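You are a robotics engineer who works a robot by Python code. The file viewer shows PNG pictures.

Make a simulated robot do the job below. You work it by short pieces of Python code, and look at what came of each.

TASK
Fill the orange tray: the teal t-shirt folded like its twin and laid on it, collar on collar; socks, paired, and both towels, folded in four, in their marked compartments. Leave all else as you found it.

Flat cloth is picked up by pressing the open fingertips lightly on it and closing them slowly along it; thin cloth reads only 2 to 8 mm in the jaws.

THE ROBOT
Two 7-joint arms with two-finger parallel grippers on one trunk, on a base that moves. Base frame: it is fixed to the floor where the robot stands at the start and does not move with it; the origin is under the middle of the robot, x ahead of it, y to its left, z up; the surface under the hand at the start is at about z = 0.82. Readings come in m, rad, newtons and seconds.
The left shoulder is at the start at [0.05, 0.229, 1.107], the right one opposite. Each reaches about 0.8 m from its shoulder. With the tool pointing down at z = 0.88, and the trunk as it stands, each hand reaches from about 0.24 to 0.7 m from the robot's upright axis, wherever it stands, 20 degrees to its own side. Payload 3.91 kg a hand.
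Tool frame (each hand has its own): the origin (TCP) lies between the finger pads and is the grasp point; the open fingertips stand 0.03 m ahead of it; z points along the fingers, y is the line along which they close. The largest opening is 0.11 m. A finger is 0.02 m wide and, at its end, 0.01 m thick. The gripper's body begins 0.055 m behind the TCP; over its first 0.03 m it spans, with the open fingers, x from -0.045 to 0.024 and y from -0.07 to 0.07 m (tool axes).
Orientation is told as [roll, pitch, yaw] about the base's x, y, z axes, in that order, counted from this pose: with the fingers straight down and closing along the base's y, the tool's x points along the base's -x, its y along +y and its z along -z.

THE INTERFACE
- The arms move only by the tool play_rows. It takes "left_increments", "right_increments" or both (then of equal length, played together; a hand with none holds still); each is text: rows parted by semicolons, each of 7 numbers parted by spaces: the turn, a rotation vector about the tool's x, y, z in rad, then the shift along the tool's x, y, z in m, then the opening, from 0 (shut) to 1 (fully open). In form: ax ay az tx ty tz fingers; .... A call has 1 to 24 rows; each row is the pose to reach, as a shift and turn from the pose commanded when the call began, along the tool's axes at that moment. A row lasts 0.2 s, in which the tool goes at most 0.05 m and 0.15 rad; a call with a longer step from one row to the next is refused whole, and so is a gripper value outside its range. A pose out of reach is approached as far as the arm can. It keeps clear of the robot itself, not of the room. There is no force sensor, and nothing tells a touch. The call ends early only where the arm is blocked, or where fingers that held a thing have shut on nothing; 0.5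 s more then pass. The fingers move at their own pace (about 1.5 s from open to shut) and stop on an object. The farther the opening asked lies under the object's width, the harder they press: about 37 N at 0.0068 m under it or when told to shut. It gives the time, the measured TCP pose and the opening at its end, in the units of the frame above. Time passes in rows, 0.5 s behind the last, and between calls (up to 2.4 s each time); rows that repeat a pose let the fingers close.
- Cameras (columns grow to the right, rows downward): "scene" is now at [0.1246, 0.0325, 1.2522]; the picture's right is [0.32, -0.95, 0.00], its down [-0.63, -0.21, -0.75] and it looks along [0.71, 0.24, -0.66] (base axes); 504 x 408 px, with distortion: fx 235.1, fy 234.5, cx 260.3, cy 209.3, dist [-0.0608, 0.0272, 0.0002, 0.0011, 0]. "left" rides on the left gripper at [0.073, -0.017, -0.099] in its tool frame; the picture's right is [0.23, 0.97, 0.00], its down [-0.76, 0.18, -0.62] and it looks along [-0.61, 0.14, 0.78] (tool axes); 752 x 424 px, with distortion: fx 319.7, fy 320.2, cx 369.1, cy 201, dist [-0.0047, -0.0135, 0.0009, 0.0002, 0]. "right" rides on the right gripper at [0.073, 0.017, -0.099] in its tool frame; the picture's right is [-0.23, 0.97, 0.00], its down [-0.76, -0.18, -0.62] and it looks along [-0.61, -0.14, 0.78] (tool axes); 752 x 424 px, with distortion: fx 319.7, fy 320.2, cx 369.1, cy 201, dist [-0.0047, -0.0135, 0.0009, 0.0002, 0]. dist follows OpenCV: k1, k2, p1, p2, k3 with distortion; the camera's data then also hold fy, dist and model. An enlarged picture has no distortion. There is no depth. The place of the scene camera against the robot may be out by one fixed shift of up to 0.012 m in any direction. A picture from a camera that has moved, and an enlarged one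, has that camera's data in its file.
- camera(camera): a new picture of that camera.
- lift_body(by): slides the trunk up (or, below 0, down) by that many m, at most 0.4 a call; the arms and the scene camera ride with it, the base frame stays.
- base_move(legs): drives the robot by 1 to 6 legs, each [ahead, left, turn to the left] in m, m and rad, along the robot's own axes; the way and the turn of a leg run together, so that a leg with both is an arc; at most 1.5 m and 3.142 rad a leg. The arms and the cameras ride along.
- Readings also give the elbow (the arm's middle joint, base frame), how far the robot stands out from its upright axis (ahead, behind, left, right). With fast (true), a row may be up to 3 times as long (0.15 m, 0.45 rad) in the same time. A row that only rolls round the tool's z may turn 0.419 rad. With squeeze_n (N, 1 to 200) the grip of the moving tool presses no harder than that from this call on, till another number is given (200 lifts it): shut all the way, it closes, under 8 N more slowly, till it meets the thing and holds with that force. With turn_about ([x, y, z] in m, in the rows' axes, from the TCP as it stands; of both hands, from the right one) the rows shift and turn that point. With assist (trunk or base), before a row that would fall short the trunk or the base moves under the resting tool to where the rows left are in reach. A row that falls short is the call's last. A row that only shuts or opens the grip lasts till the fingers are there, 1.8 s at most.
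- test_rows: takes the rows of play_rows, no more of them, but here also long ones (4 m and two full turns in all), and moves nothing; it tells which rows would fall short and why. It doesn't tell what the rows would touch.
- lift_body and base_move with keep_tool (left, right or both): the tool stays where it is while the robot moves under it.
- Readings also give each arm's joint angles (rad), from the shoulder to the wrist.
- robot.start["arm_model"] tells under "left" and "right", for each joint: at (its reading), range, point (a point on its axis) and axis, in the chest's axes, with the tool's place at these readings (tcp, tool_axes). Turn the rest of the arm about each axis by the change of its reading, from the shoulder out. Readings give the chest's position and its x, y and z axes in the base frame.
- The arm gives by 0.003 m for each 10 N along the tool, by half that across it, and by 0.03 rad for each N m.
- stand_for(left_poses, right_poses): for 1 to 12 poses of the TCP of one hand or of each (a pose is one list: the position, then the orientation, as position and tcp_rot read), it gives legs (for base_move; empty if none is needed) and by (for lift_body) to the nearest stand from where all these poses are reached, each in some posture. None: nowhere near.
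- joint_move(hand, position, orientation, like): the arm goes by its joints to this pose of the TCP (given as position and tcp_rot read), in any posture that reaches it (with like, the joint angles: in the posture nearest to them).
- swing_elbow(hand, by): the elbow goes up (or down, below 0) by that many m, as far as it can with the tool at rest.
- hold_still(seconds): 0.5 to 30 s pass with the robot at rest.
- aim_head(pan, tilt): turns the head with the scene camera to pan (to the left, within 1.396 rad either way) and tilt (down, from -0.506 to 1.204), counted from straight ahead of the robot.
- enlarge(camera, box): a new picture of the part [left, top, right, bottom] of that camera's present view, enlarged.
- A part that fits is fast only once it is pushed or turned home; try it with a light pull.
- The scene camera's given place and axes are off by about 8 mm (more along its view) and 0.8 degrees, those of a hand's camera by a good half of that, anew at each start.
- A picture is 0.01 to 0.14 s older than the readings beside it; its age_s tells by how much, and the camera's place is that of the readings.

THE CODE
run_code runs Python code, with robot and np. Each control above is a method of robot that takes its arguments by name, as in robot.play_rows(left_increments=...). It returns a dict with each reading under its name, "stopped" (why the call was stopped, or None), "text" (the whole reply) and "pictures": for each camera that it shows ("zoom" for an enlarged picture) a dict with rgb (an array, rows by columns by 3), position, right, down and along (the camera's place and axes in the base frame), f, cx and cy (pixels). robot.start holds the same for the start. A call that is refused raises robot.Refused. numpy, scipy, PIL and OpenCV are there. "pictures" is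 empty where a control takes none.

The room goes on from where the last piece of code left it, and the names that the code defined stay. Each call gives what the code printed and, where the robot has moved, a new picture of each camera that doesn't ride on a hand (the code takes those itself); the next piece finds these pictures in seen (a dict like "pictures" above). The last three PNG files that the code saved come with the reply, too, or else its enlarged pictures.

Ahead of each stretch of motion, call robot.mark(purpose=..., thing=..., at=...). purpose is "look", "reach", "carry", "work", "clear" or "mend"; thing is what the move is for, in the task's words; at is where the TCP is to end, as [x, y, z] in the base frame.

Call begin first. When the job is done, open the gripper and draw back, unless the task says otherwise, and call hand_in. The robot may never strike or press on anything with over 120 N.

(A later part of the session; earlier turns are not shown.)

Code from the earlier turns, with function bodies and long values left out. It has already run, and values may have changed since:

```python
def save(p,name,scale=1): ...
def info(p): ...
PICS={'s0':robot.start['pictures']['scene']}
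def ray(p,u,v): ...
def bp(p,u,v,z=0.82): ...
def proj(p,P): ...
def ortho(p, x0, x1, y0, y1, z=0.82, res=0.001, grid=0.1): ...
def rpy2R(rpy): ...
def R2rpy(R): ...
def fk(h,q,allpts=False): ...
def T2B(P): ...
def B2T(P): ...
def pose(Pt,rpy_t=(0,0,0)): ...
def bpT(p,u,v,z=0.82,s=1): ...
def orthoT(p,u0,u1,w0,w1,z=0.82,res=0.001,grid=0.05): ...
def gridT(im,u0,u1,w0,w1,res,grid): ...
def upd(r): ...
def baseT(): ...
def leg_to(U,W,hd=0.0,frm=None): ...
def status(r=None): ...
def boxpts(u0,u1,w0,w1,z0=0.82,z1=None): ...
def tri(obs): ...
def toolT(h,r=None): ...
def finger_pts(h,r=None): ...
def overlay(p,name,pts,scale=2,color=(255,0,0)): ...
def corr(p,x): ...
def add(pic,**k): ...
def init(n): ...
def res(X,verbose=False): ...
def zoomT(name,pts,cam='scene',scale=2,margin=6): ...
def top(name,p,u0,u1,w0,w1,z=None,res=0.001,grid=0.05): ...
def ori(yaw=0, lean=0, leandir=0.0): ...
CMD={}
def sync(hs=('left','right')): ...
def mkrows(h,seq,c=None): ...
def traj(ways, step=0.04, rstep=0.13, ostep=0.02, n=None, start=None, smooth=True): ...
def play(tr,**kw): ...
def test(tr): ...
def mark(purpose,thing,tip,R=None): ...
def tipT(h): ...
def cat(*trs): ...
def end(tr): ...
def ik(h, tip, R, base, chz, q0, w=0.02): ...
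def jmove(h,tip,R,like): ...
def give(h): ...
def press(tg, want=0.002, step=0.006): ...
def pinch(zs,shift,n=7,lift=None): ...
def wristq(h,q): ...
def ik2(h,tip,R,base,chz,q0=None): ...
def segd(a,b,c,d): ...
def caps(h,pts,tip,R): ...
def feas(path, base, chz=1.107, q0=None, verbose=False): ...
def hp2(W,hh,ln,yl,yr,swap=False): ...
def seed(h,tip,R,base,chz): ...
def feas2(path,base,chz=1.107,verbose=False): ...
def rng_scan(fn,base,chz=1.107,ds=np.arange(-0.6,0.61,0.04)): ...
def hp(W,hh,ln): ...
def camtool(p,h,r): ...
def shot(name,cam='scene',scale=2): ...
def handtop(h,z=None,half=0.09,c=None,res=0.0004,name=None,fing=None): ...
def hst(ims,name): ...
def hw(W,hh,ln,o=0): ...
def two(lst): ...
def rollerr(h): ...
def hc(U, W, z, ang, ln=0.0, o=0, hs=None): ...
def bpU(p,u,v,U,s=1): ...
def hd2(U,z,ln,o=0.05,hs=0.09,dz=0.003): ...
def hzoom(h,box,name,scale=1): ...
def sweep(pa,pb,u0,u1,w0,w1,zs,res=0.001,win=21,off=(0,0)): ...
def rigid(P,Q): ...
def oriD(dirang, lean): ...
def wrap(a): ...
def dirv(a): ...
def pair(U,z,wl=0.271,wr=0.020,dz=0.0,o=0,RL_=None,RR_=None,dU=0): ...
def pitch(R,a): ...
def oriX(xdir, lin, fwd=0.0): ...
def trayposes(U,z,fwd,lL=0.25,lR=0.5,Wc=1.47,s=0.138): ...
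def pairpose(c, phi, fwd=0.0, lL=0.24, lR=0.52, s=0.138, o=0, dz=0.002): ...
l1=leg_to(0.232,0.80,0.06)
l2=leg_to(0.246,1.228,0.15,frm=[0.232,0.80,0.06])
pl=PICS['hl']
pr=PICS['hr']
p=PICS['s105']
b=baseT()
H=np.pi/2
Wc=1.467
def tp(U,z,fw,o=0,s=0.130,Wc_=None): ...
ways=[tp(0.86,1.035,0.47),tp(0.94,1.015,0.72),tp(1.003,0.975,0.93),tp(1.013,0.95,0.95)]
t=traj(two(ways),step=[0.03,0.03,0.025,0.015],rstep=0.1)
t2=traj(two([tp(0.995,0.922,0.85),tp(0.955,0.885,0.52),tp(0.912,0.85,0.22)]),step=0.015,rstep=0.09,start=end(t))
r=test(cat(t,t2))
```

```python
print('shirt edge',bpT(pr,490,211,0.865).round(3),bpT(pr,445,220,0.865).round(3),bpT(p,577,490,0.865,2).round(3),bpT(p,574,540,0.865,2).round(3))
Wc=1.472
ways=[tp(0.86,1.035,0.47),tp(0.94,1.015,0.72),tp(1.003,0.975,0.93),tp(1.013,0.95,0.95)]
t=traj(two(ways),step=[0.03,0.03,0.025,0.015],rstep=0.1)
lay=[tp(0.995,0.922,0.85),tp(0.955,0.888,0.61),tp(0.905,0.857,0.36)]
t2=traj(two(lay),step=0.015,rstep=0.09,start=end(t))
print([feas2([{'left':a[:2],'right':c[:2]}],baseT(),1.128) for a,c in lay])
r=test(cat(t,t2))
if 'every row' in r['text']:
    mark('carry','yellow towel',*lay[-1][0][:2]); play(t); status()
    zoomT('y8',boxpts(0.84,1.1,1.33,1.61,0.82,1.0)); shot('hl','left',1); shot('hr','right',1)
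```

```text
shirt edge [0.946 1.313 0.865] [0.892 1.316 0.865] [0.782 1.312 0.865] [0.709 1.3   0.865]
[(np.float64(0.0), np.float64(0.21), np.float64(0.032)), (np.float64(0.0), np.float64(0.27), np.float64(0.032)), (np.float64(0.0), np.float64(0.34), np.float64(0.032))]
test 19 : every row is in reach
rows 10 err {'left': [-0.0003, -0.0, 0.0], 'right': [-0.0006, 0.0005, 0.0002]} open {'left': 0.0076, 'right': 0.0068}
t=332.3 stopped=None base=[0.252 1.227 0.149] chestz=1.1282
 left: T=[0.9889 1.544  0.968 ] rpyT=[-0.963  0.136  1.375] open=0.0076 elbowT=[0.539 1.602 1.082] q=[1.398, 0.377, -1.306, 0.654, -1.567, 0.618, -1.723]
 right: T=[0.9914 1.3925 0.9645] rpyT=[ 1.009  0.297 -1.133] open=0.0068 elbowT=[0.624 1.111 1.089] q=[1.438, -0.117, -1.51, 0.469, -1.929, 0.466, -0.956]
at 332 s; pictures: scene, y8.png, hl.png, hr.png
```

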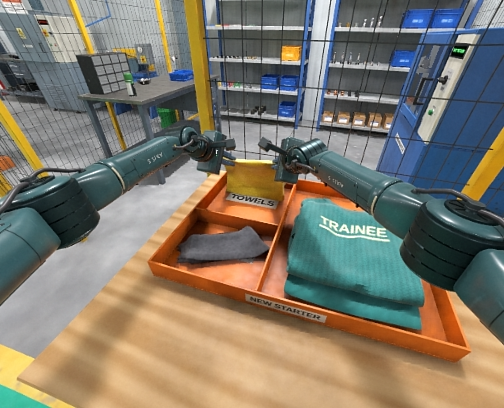

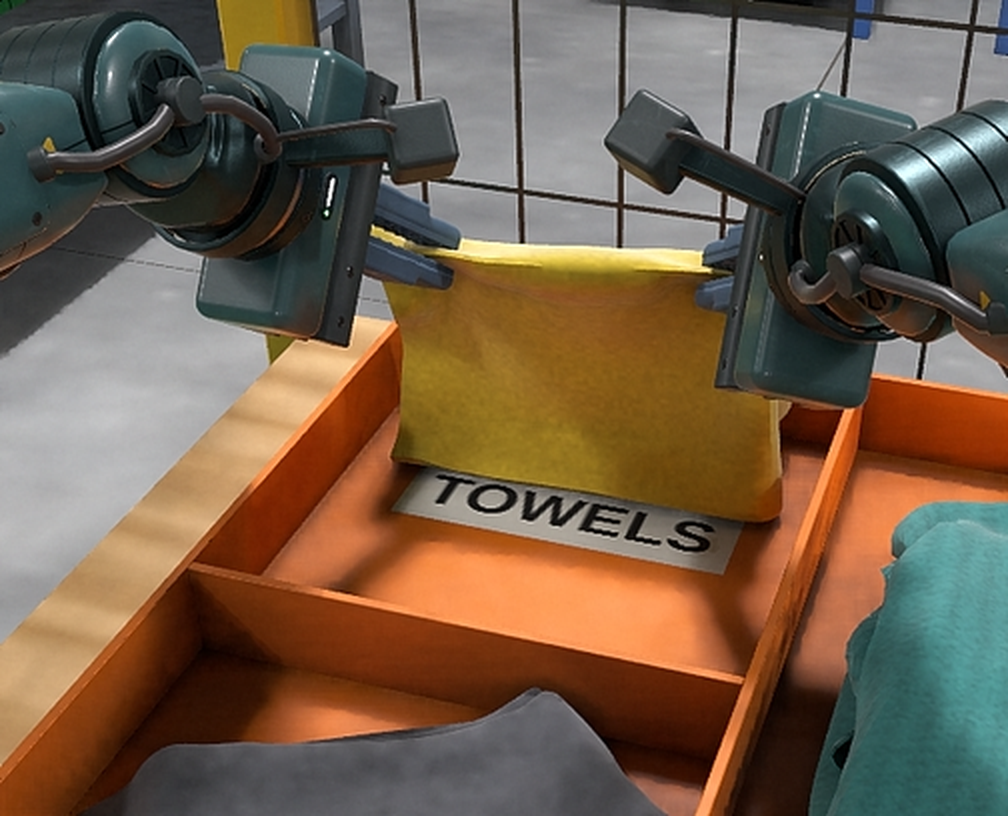

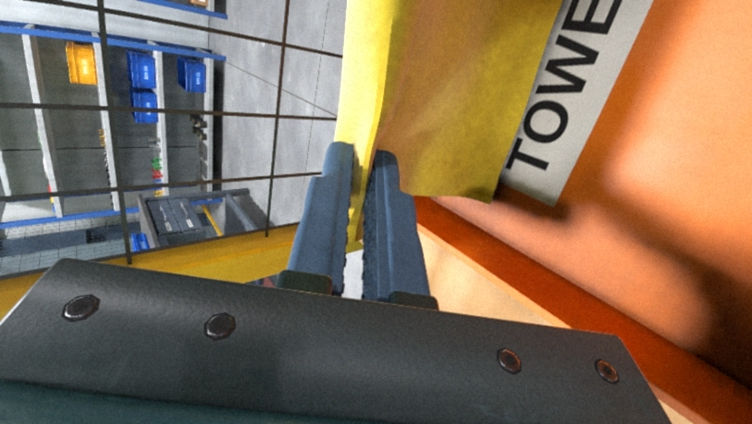

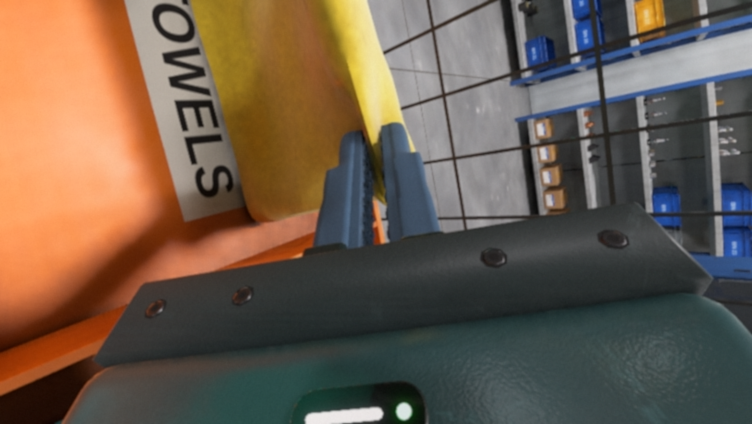

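```python
y8=PICS['y8']
print(tri([(y8,391,459,2),(PICS['hl'],491,203,1)]),tri([(y8,776,519,2),(PICS['hr'],258,222,1)]))
print(bpT(y8,391,459,0.821,2).round(3),bpT(PICS['hl'],491,203,0.821).round(3),bpT(y8,776,519,0.821,2).round(3),bpT(PICS['hr'],258,222,0.821).round(3))
print('label',tri([(y8,391,512,2),(PICS['hl'],555,204,1)]),tri([(y8,723,574,2),(PICS['hr'],185,221,1)]))
zoomT('a',boxpts(0.96,1.08,1.35,1.42,0.82,0.9)); zoomT('b',boxpts(0.96,1.08,1.53,1.60,0.82,0.9))
```

```text
(array([1.0111, 1.574 , 0.8182]), array([0.0021, 0.0021])) (array([1.0103, 1.3721, 0.824 ]), array([0.0016, 0.0016]))
[1.007 1.574 0.821] [1.01  1.571 0.821] [1.016 1.371 0.821] [1.011 1.373 0.821]
label (array([0.9722, 1.5564, 0.8143]), array([0.003, 0.003])) (array([0.9634, 1.3868, 0.8213]), array([0.0011, 0.0011]))
at 332 s; pictures: a.png, b.png
```

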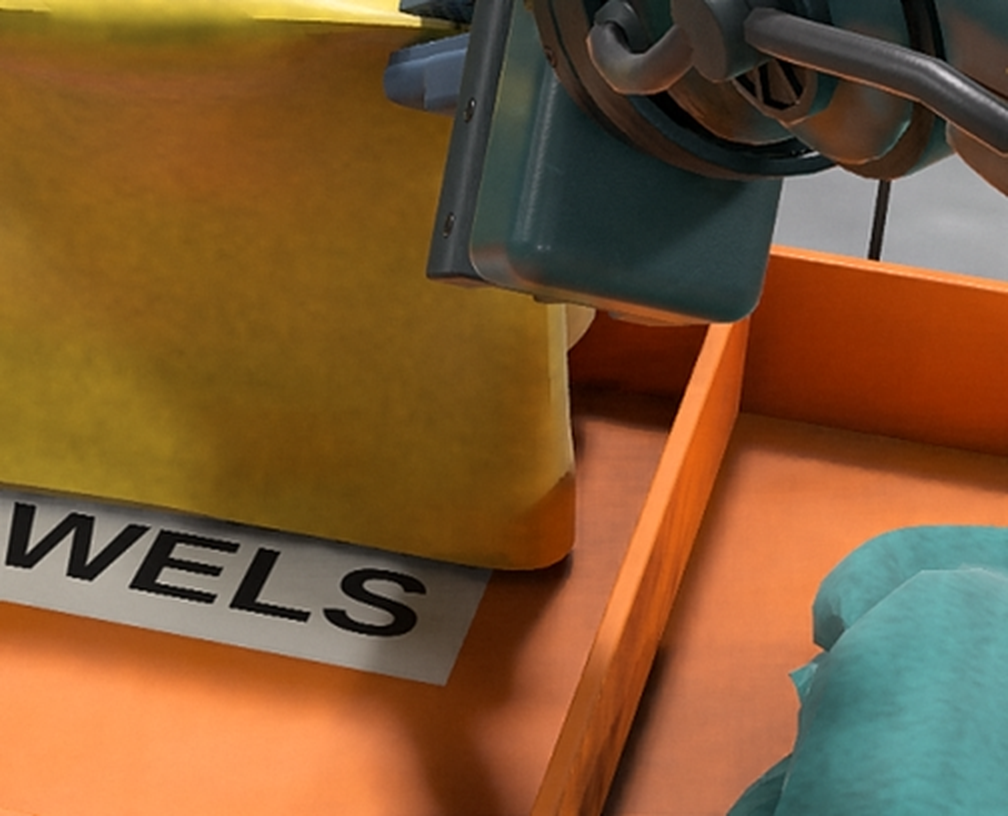

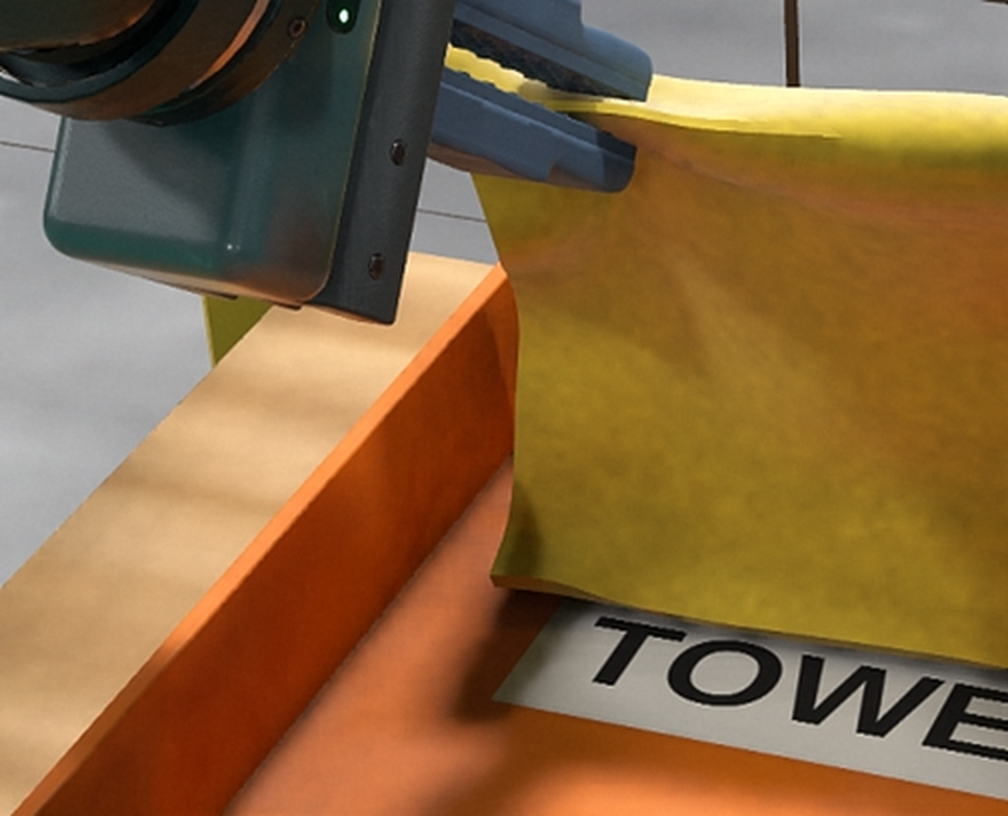

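```python
lay=[tp(0.99,0.942,0.87),tp(0.957,0.907,0.64)]
t=traj(two(lay),step=0.012,rstep=0.07); r=test(t)
if 'every row' in r['text']:
    play(t); status()
    zoomT('y8',boxpts(0.84,1.1,1.33,1.61,0.82,0.95)); shot('hl','left',1); shot('hr','right',1)
```

```text
test 6 : every row is in reach
rows 6 err {'left': [0.0003, -0.0005, 0.0004], 'right': [-0.0002, 0.0001, 0.0002]} open {'left': 0.0072, 'right': 0.0068}
t=334.3 stopped=None base=[0.252 1.227 0.149] chestz=1.1282
 left: T=[0.9399 1.5436 0.9317] rpyT=[-0.656  0.19   1.423] open=0.0072 elbowT=[0.53  1.619 1.088] q=[1.419, 0.436, -1.386, 0.761, -1.571, 0.897, -1.555]
 right: T=[0.9412 1.3923 0.9271] rpyT=[ 0.709  0.405 -1.242] open=0.0068 elbowT=[0.631 1.086 1.083] q=[1.417, -0.037, -1.489, 0.663, -1.833, 0.71, -0.852]
at 334 s; pictures: scene, y8.png, hl.png, hr.png
```

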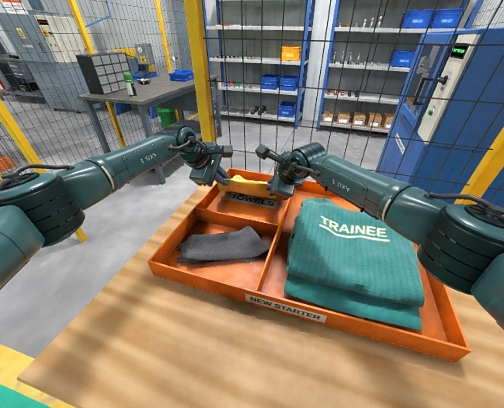

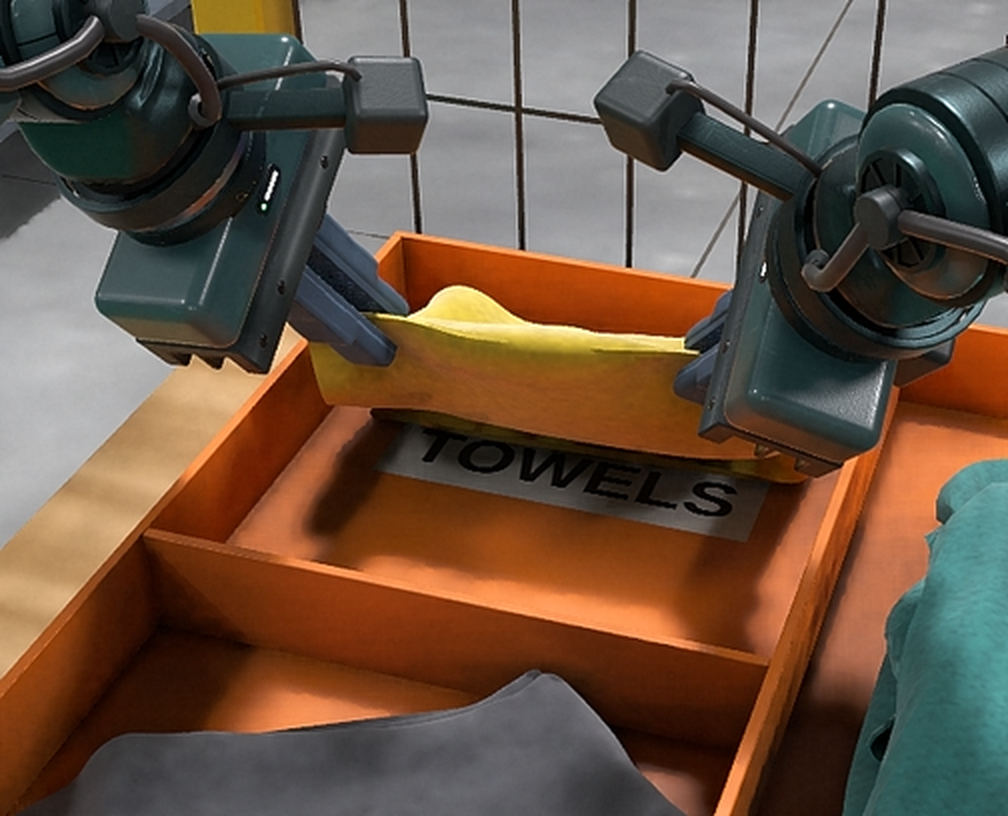

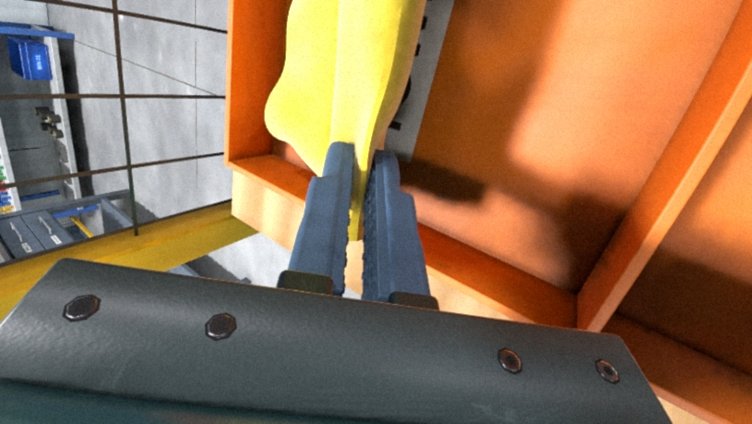

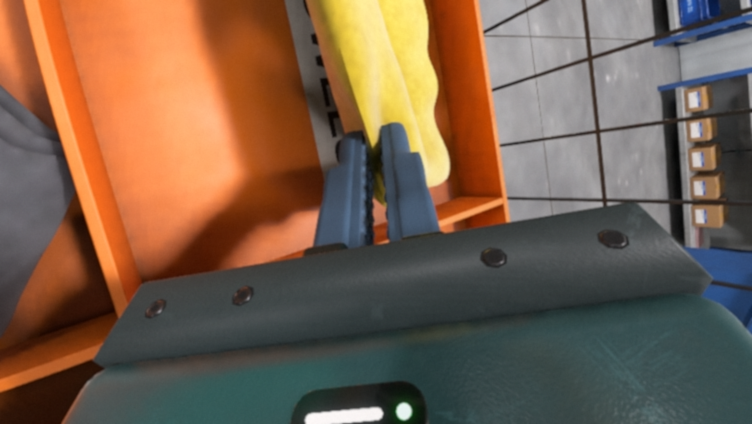

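```python
zoomT('a',boxpts(0.96,1.03,1.35,1.45,0.82,0.86)); zoomT('b',boxpts(0.96,1.03,1.50,1.60,0.82,0.86))
```

```text
at 334 s; pictures: a.png, b.png
```

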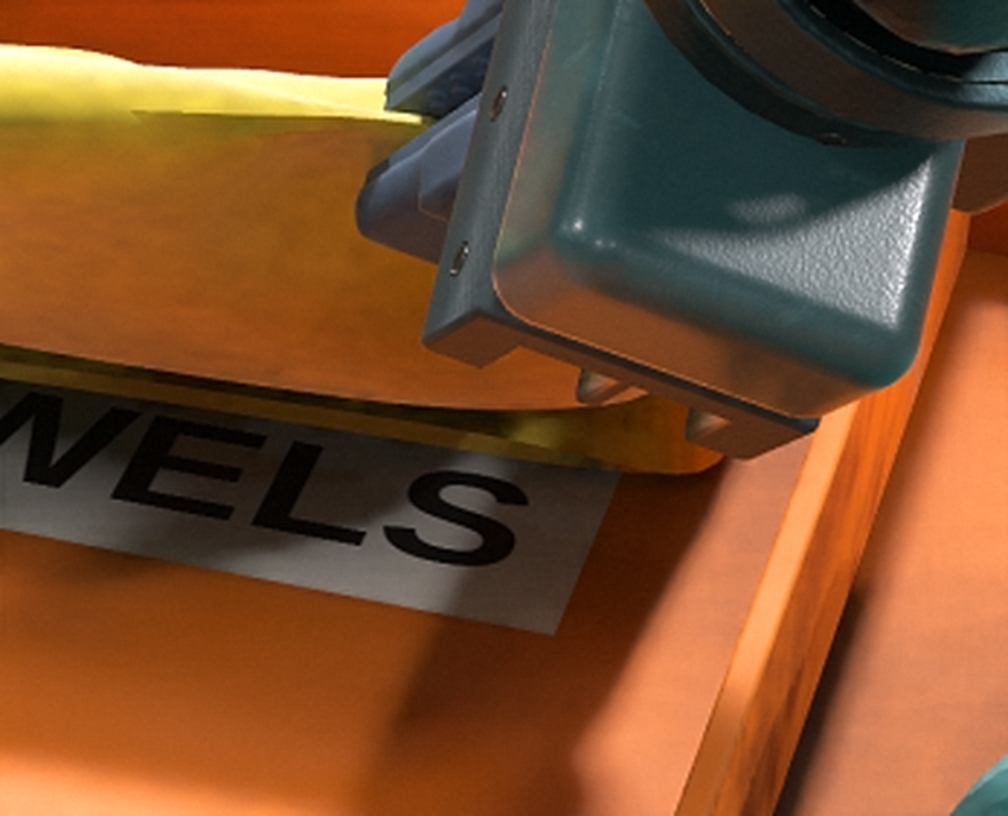

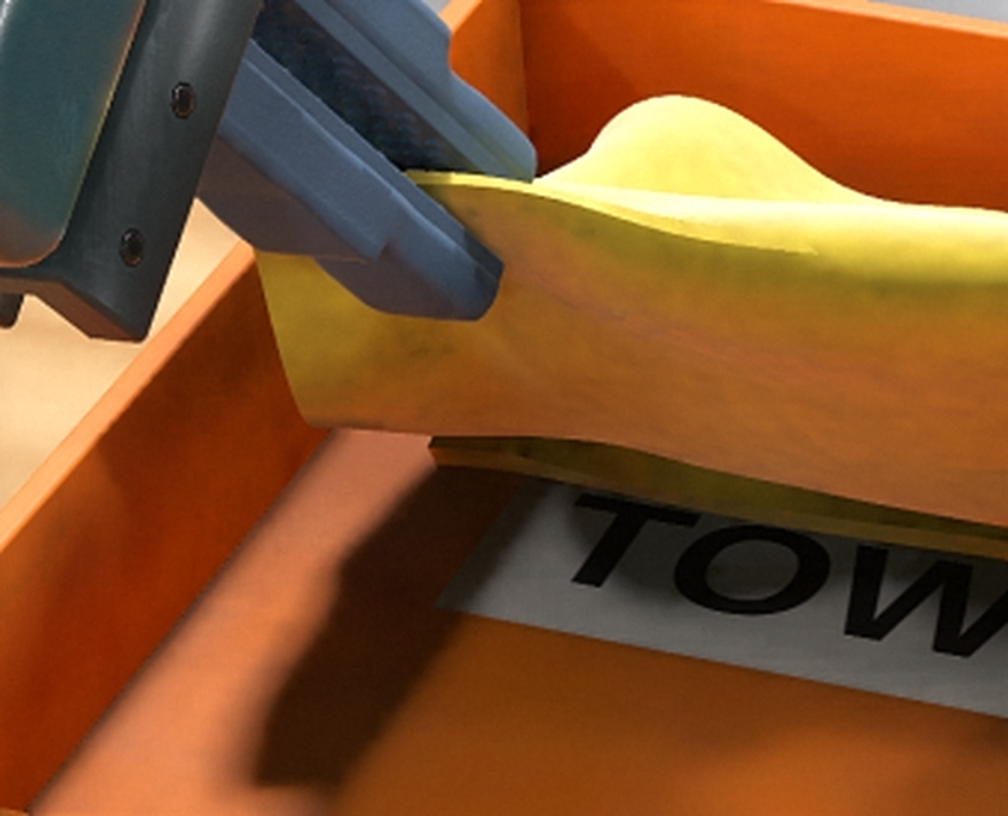

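```python
lay=[tp(0.94,0.922,0.55),tp(0.922,0.924,0.44)]
t=traj(two(lay),step=0.012,rstep=0.07); r=test(t)
if 'every row' in r['text']:
    mark('mend','yellow towel',*lay[-1][0][:2]); play(t); status()
    zoomT('y8',boxpts(0.84,1.1,1.33,1.61,0.82,0.95)); shot('hl','left',1); shot('hr','right',1)
```

```text
test 4 : every row is in reach
rows 4 err {'left': [0.0002, -0.0, 0.0007], 'right': [-0.0005, 0.0005, 0.0002]} open {'left': 0.0072, 'right': 0.0065}
t=335.7 stopped=None base=[0.252 1.227 0.149] chestz=1.1282
 left: T=[0.9098 1.544  0.9521] rpyT=[-0.452  0.213  1.466] open=0.0072 elbowT=[0.532 1.619 1.11 ] q=[1.496, 0.44, -1.408, 0.768, -1.532, 1.147, -1.494]
 right: T=[0.9104 1.3926 0.9467] rpyT=[ 0.499  0.468 -1.332] open=0.0065 elbowT=[0.633 1.079 1.096] q=[1.459, -0.007, -1.433, 0.735, -1.714, 0.911, -0.817]
at 336 s; pictures: scene, y8.png, hl.png, hr.png
```

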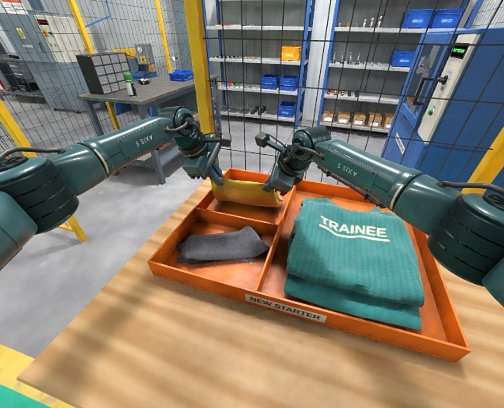

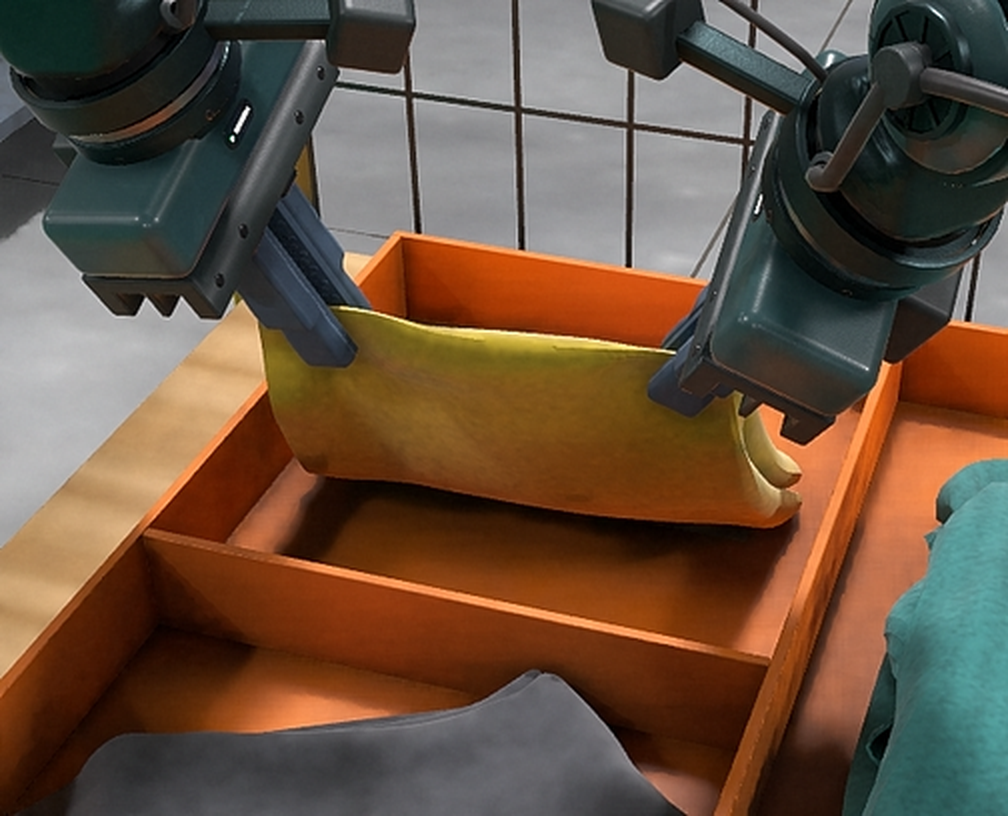

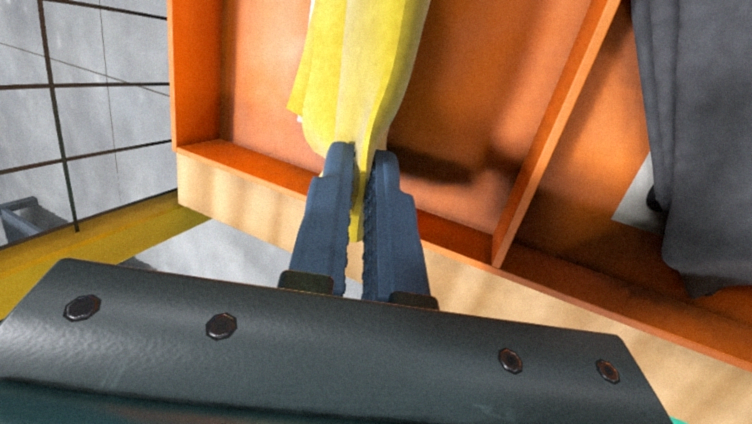

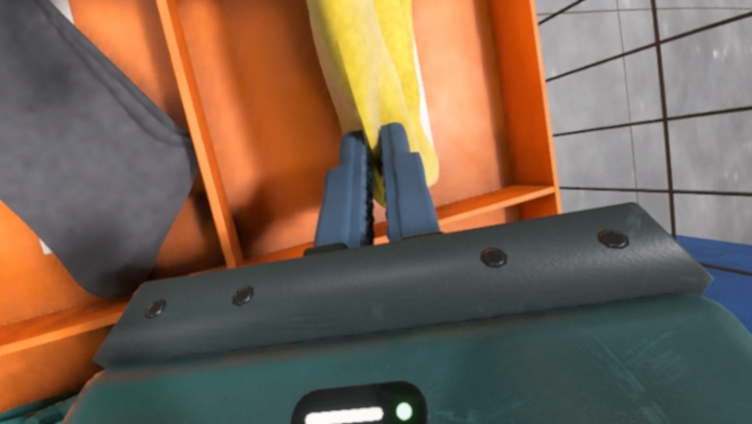

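```python
print(bpT(PICS['y8'],800,503,0.826,2).round(3),bpT(PICS['y8'],800,478,0.838,2).round(3),bpT(PICS['hl'],288,108,0.832).round(3),bpT(PICS['hr'],438,175,0.835).round(3))
lay=[tp(0.92,0.905,0.46),tp(0.914,0.882,0.45)]
t=traj(two(lay),step=0.011,rstep=0.07); r=test(t)
if 'every row' in r['text']:
    mark('carry','yellow towel',*tp(0.895,0.857,0.33)[0][:2]); play(t); status()
    zoomT('y8',boxpts(0.84,1.1,1.33,1.61,0.82,0.95)); shot('hl','left',1); shot('hr','right',1)
```

```text
[0.991 1.369 0.826] [0.992 1.37  0.838] [1.027 1.545 0.832] [1.003 1.379 0.835]
test 4 : every row is in reach
rows 4 err {'left': [-0.0, 0.0001, 0.0001], 'right': [-0.0, 0.0005, 0.0]} open {'left': 0.0072, 'right': 0.0065}
t=336.9 stopped=None base=[0.252 1.227 0.149] chestz=1.1282
 left: T=[0.9014 1.5442 0.9094] rpyT=[-0.459  0.215  1.464] open=0.0072 elbowT=[0.524 1.63  1.088] q=[1.419, 0.48, -1.421, 0.836, -1.552, 1.063, -1.475]
 right: T=[0.9026 1.3925 0.9044] rpyT=[ 0.509  0.468 -1.327] open=0.0065 elbowT=[0.632 1.073 1.074] q=[1.391, 0.009, -1.47, 0.773, -1.759, 0.833, -0.782]
at 337 s; pictures: scene, y8.png, hl.png, hr.png
```

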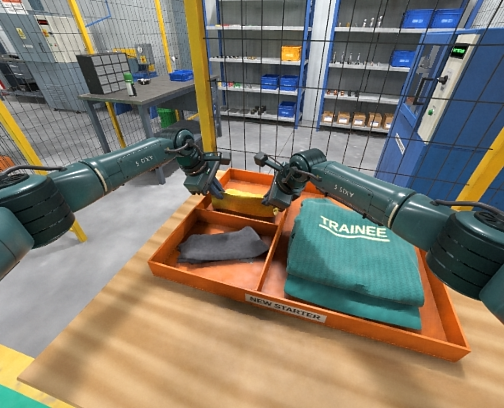

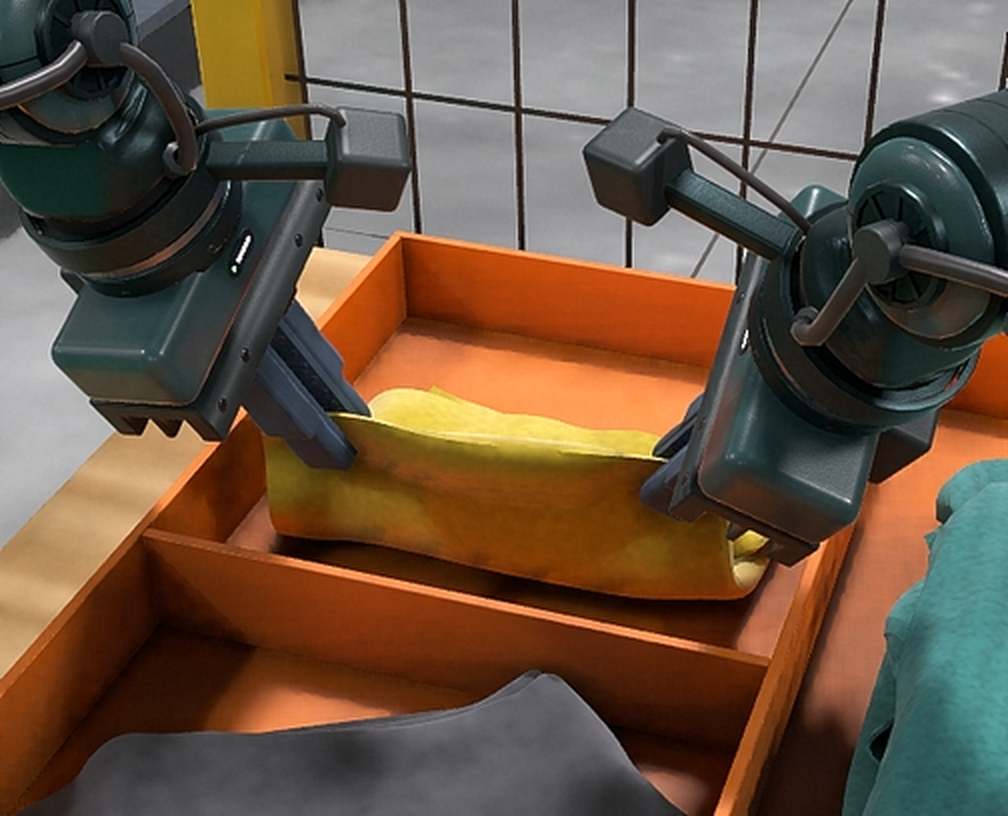

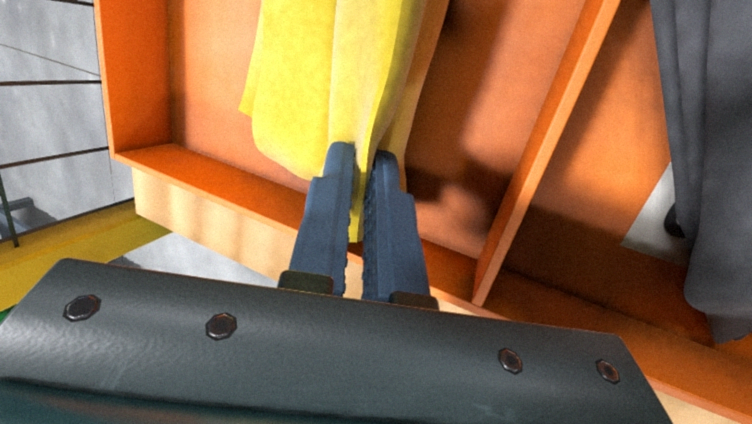

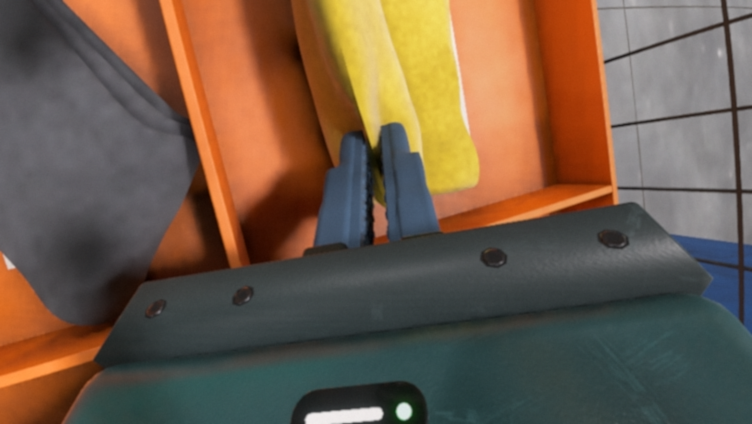

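```python
hzoom('left',[200,40,440,220],'a',1.5)
print(bpT(PICS['hl'],240,108,0.832).round(3),bpT(PICS['hl'],255,140,0.835).round(3),bpT(PICS['hl'],300,175,0.835).round(3),bpT(PICS['hl'],262,5,0.835).round(3),bpT(PICS['hr'],478,182,0.838).round(3),bpT(PICS['hr'],450,5,0.835).round(3))
print('near wall',bpT(PICS['hl'],474,302,0.8665).round(3),bpT(PICS['hr'],232,265,0.8665).round(3),bpT(PICS['hr'],243,262,0.8665).round(3))
```

```text
[1.029 1.546 0.832] [1.012 1.563 0.835] [0.973 1.576 0.835] [1.015 1.481 0.835] [1.    1.373 0.838] [1.002 1.49  0.835]
near wall [0.846 1.592 0.866] [0.84  1.369 0.866] [0.845 1.369 0.866]
at 337 s; pictures: a.png
```

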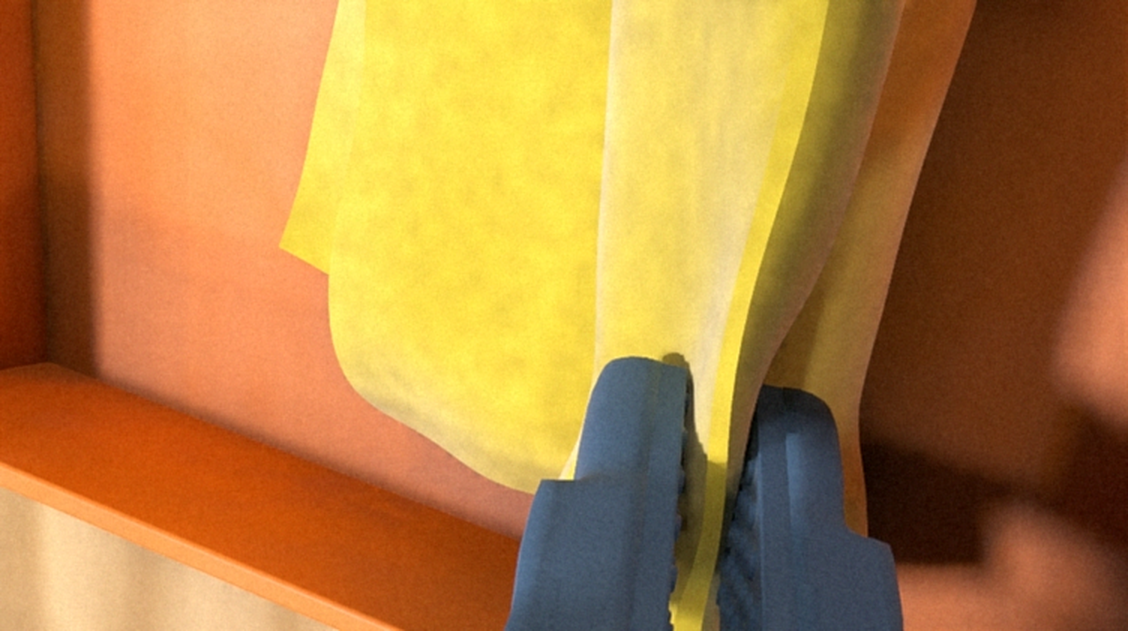

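```python
lay=[tp(0.899,0.867,0.38),tp(0.888,0.853,0.30)]
t=traj(two(lay),step=0.011,rstep=0.07)
rel=[tp(0.886,0.853,0.30,0.016),tp(0.881,0.856,0.28,0.026),tp(0.868,0.882,0.24,0.03),tp(0.855,0.94,0.24,0.03,s=0.16)]
t2=traj(two(rel),step=[0.01,0.01,0.014,0.03],ostep=0.008,start=end(t))
r=test(cat(t,t2))
if 'every row' in r['text']:
    play(t); print({h:give(h).round(4) for h in ('left','right')})
    mark('clear','yellow towel',*rel[-1][0][:2]); play(t2); status()
    zoomT('y9',boxpts(0.84,1.1,1.33,1.61,0.82,0.9)); shot('hl','left',1); shot('hr','right',1)
```

```text
test 12 : every row is in reach
rows 4 err {'left': [-0.0007, 0.0002, 0.0008], 'right': [-0.0004, 0.0001, 0.0018]} open {'left': 0.0068, 'right': 0.0065}
{'left': np.float64(0.0008), 'right': np.float64(0.0018)}
rows 8 err {'left': [-0.0003, 0.0003, 0.0001], 'right': [-0.0003, 0.0006, 0.0002]} open {'left': 0.0299, 'right': 0.0299}
t=340.5 stopped=None base=[0.252 1.227 0.149] chestz=1.1281
 left: T=[0.8479 1.5594 0.9694] rpyT=[-0.244  0.232  1.511] open=0.0299 elbowT=[0.51  1.654 1.123] q=[1.539, 0.576, -1.421, 0.967, -1.487, 1.382, -1.375]
 right: T=[0.8486 1.3777 0.9645] rpyT=[ 0.272  0.505 -1.437] open=0.0299 elbowT=[0.641 1.035 1.104] q=[1.482, 0.134, -1.412, 1.038, -1.639, 1.089, -0.611]
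at 340 s; pictures: scene, y9.png, hl.png, hr.png
```

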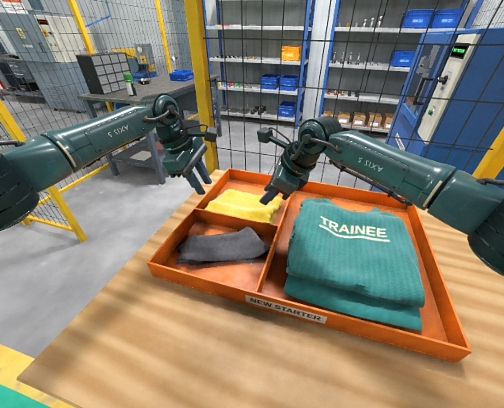

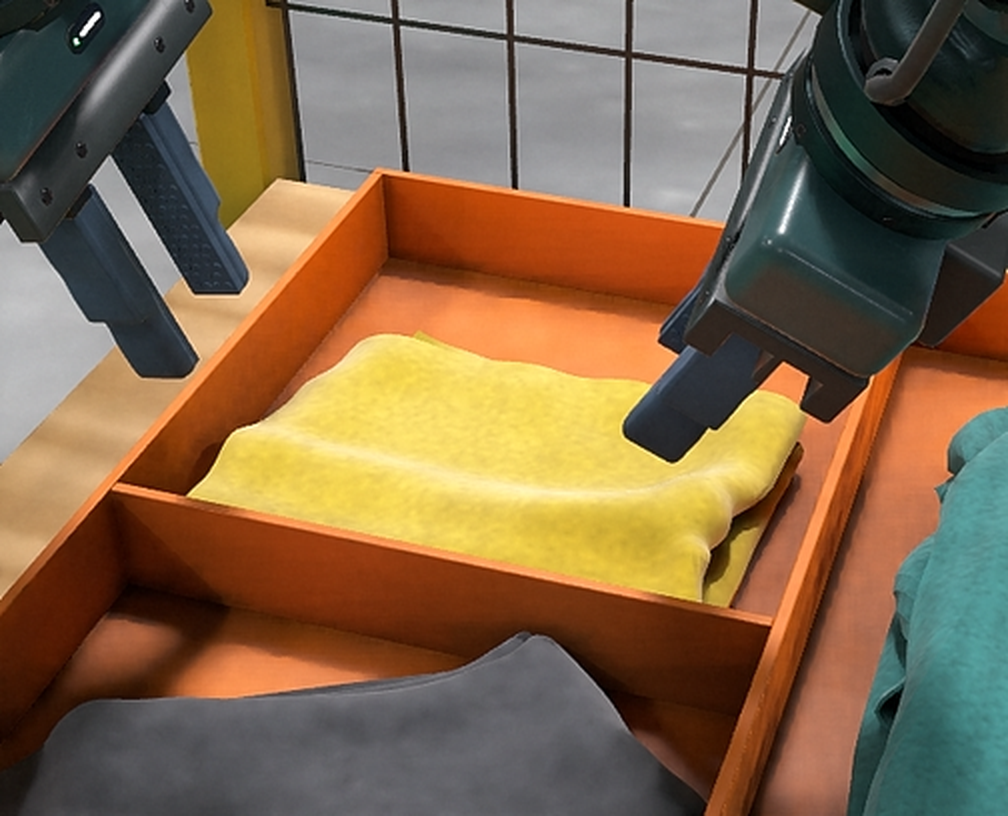

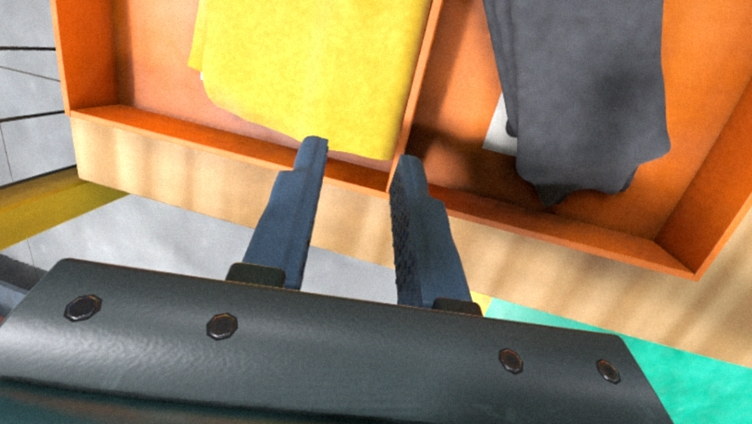

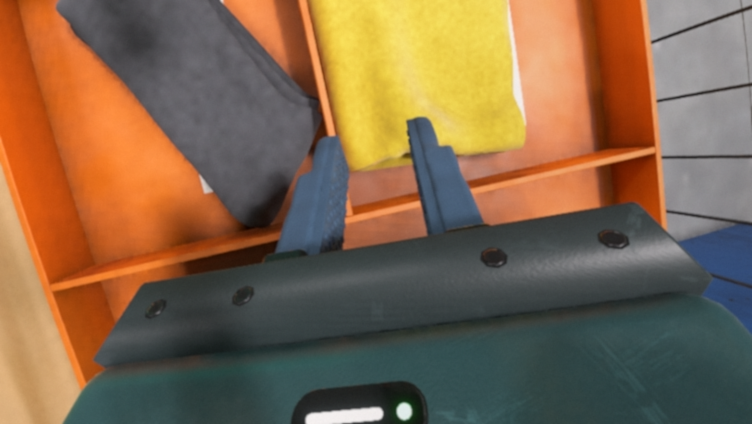

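```python
zl=hzoom('left',[160,0,460,190],'zl',0); zr=hzoom('right',[290,0,570,200],'zr',0)
a=orthoT(zl,0.82,1.06,1.45,1.61,z=0.835,res=0.0004,grid=0.02); b_=orthoT(zr,0.82,1.06,1.33,1.49,z=0.835,res=0.0004,grid=0.02)
hst([a,b_],'a')
zoomT('b',boxpts(0.87,1.02,1.35,1.42,0.82,0.86)); zoomT('c',boxpts(0.90,1.04,1.52,1.60,0.82,0.85))
print(tri([(PICS['y9'],715,490,2),(PICS['hr'],405,152,1)]))
```

```text
(array([0.8834, 1.3848, 0.8809]), array([0.003, 0.003]))
at 340 s; pictures: a.png, b.png, c.png
```

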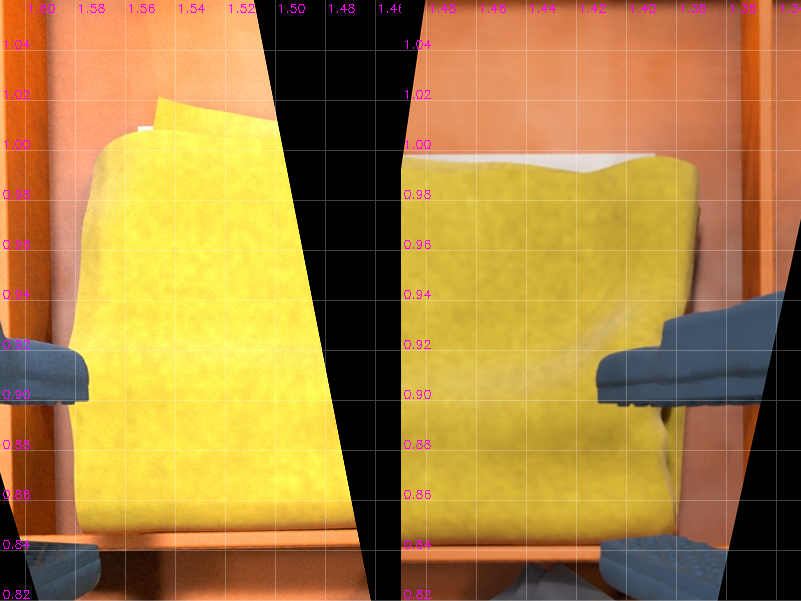

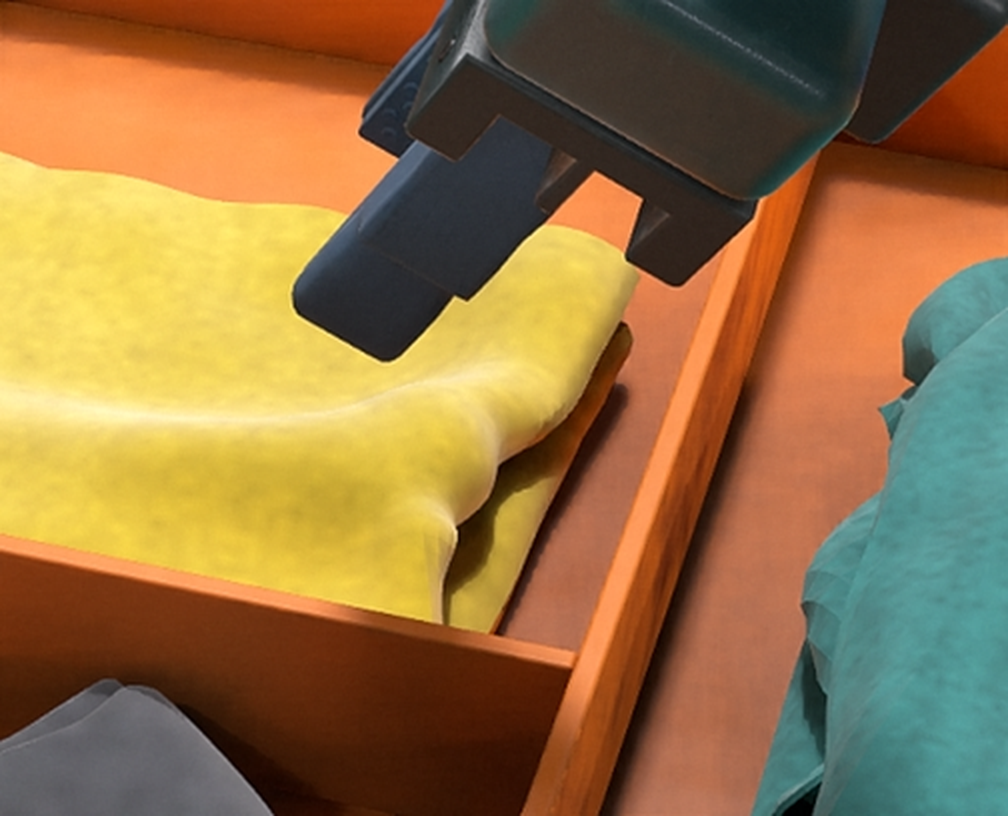

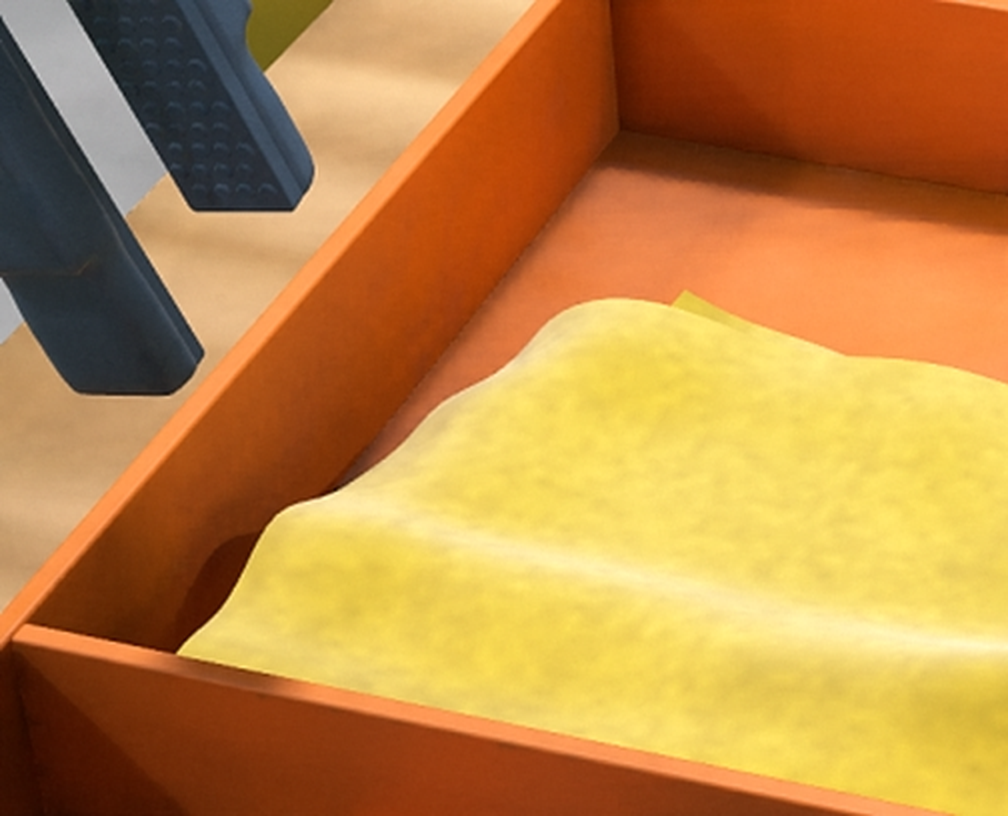

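```python
RLp=oriD(0,0.6)
P0=np.array([0.953,1.474,0.842])
ways=[((np.array([0.88,1.53,0.945]),oriD(-0.9,0.3),0.06),(np.array([0.80,1.29,0.98]),oriD(1.45,0.45),0.03)),
      ((np.array([0.93,1.485,0.90]),oriD(-0.15,0.55),0.10),(np.array([0.755,1.19,0.99]),oriD(1.3,0.45),0.03)),
      ((P0+[0,0,0.012],RLp,0.11),(np.array([0.74,1.15,0.99]),oriD(1.25,0.45),0.03))]
t=traj(two(ways),step=[0.035,0.035,0.02],rstep=0.135)
print(feas2([{h:t[h][i][:2] for h in t} for i in range(len(t['left']))],baseT(),1.128), feas2([{'left':(P0+[0.045,0,-0.008],RLp)}],baseT(),1.128))
r=test(t)
if 'every row' in r['text']:
    mark('reach','yellow towel',P0,RLp); play(t)
    play(traj({'left':[(P0-[0,0,0.002],RLp,0.11)]},step=0.005)); print(give('left'))
    for k in range(2):
        if give('left')<0.001: play(traj({'left':[(CMD['left'][0]-[0,0,0.003],RLp,0.11)]},n=1))
    status(); print(tipT('left'),give('left'))
    zoomT('y9',boxpts(0.84,1.1,1.33,1.61,0.82,0.9)); shot('hl','left',1)
```

```text
(np.float64(0.0003), np.float64(0.39), np.float64(0.082)) (np.float64(0.0742), np.float64(0.0), np.float64(0.226))
test 14 : every row is in reach
rows 14 err {'left': [-0.0004, 0.0005, -0.0001], 'right': [-0.0005, -0.0, 0.0003]} open {'left': 0.1098, 'right': 0.0299}
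rows 3 err {'left': [-0.0003, 0.0001, 0.0072]} open {'left': 0.1098}
0.007207997663542298
t=344.6 stopped=None base=[0.252 1.227 0.149] chestz=1.1277
 left: T=[0.9357 1.4742 0.8719] rpyT=[ 3.00e-03  6.04e-01 -3.14e+00] open=0.1098 elbowT=[0.55  1.574 1.082] q=[1.426, 0.281, -1.649, 0.836, -1.897, 0.848, 0.548]
 right: T=[0.7346 1.1378 1.0174] rpyT=[ 0.005  0.454 -1.886] open=0.0299 elbowT=[0.565 0.804 1.121] q=[1.513, 0.939, -1.302, 1.913, -1.471, 1.342, -0.131]
[0.95274787 1.47409721 0.847208  ] 0.007207997663542298
at 345 s; pictures: scene, y9.png, hl.png
```

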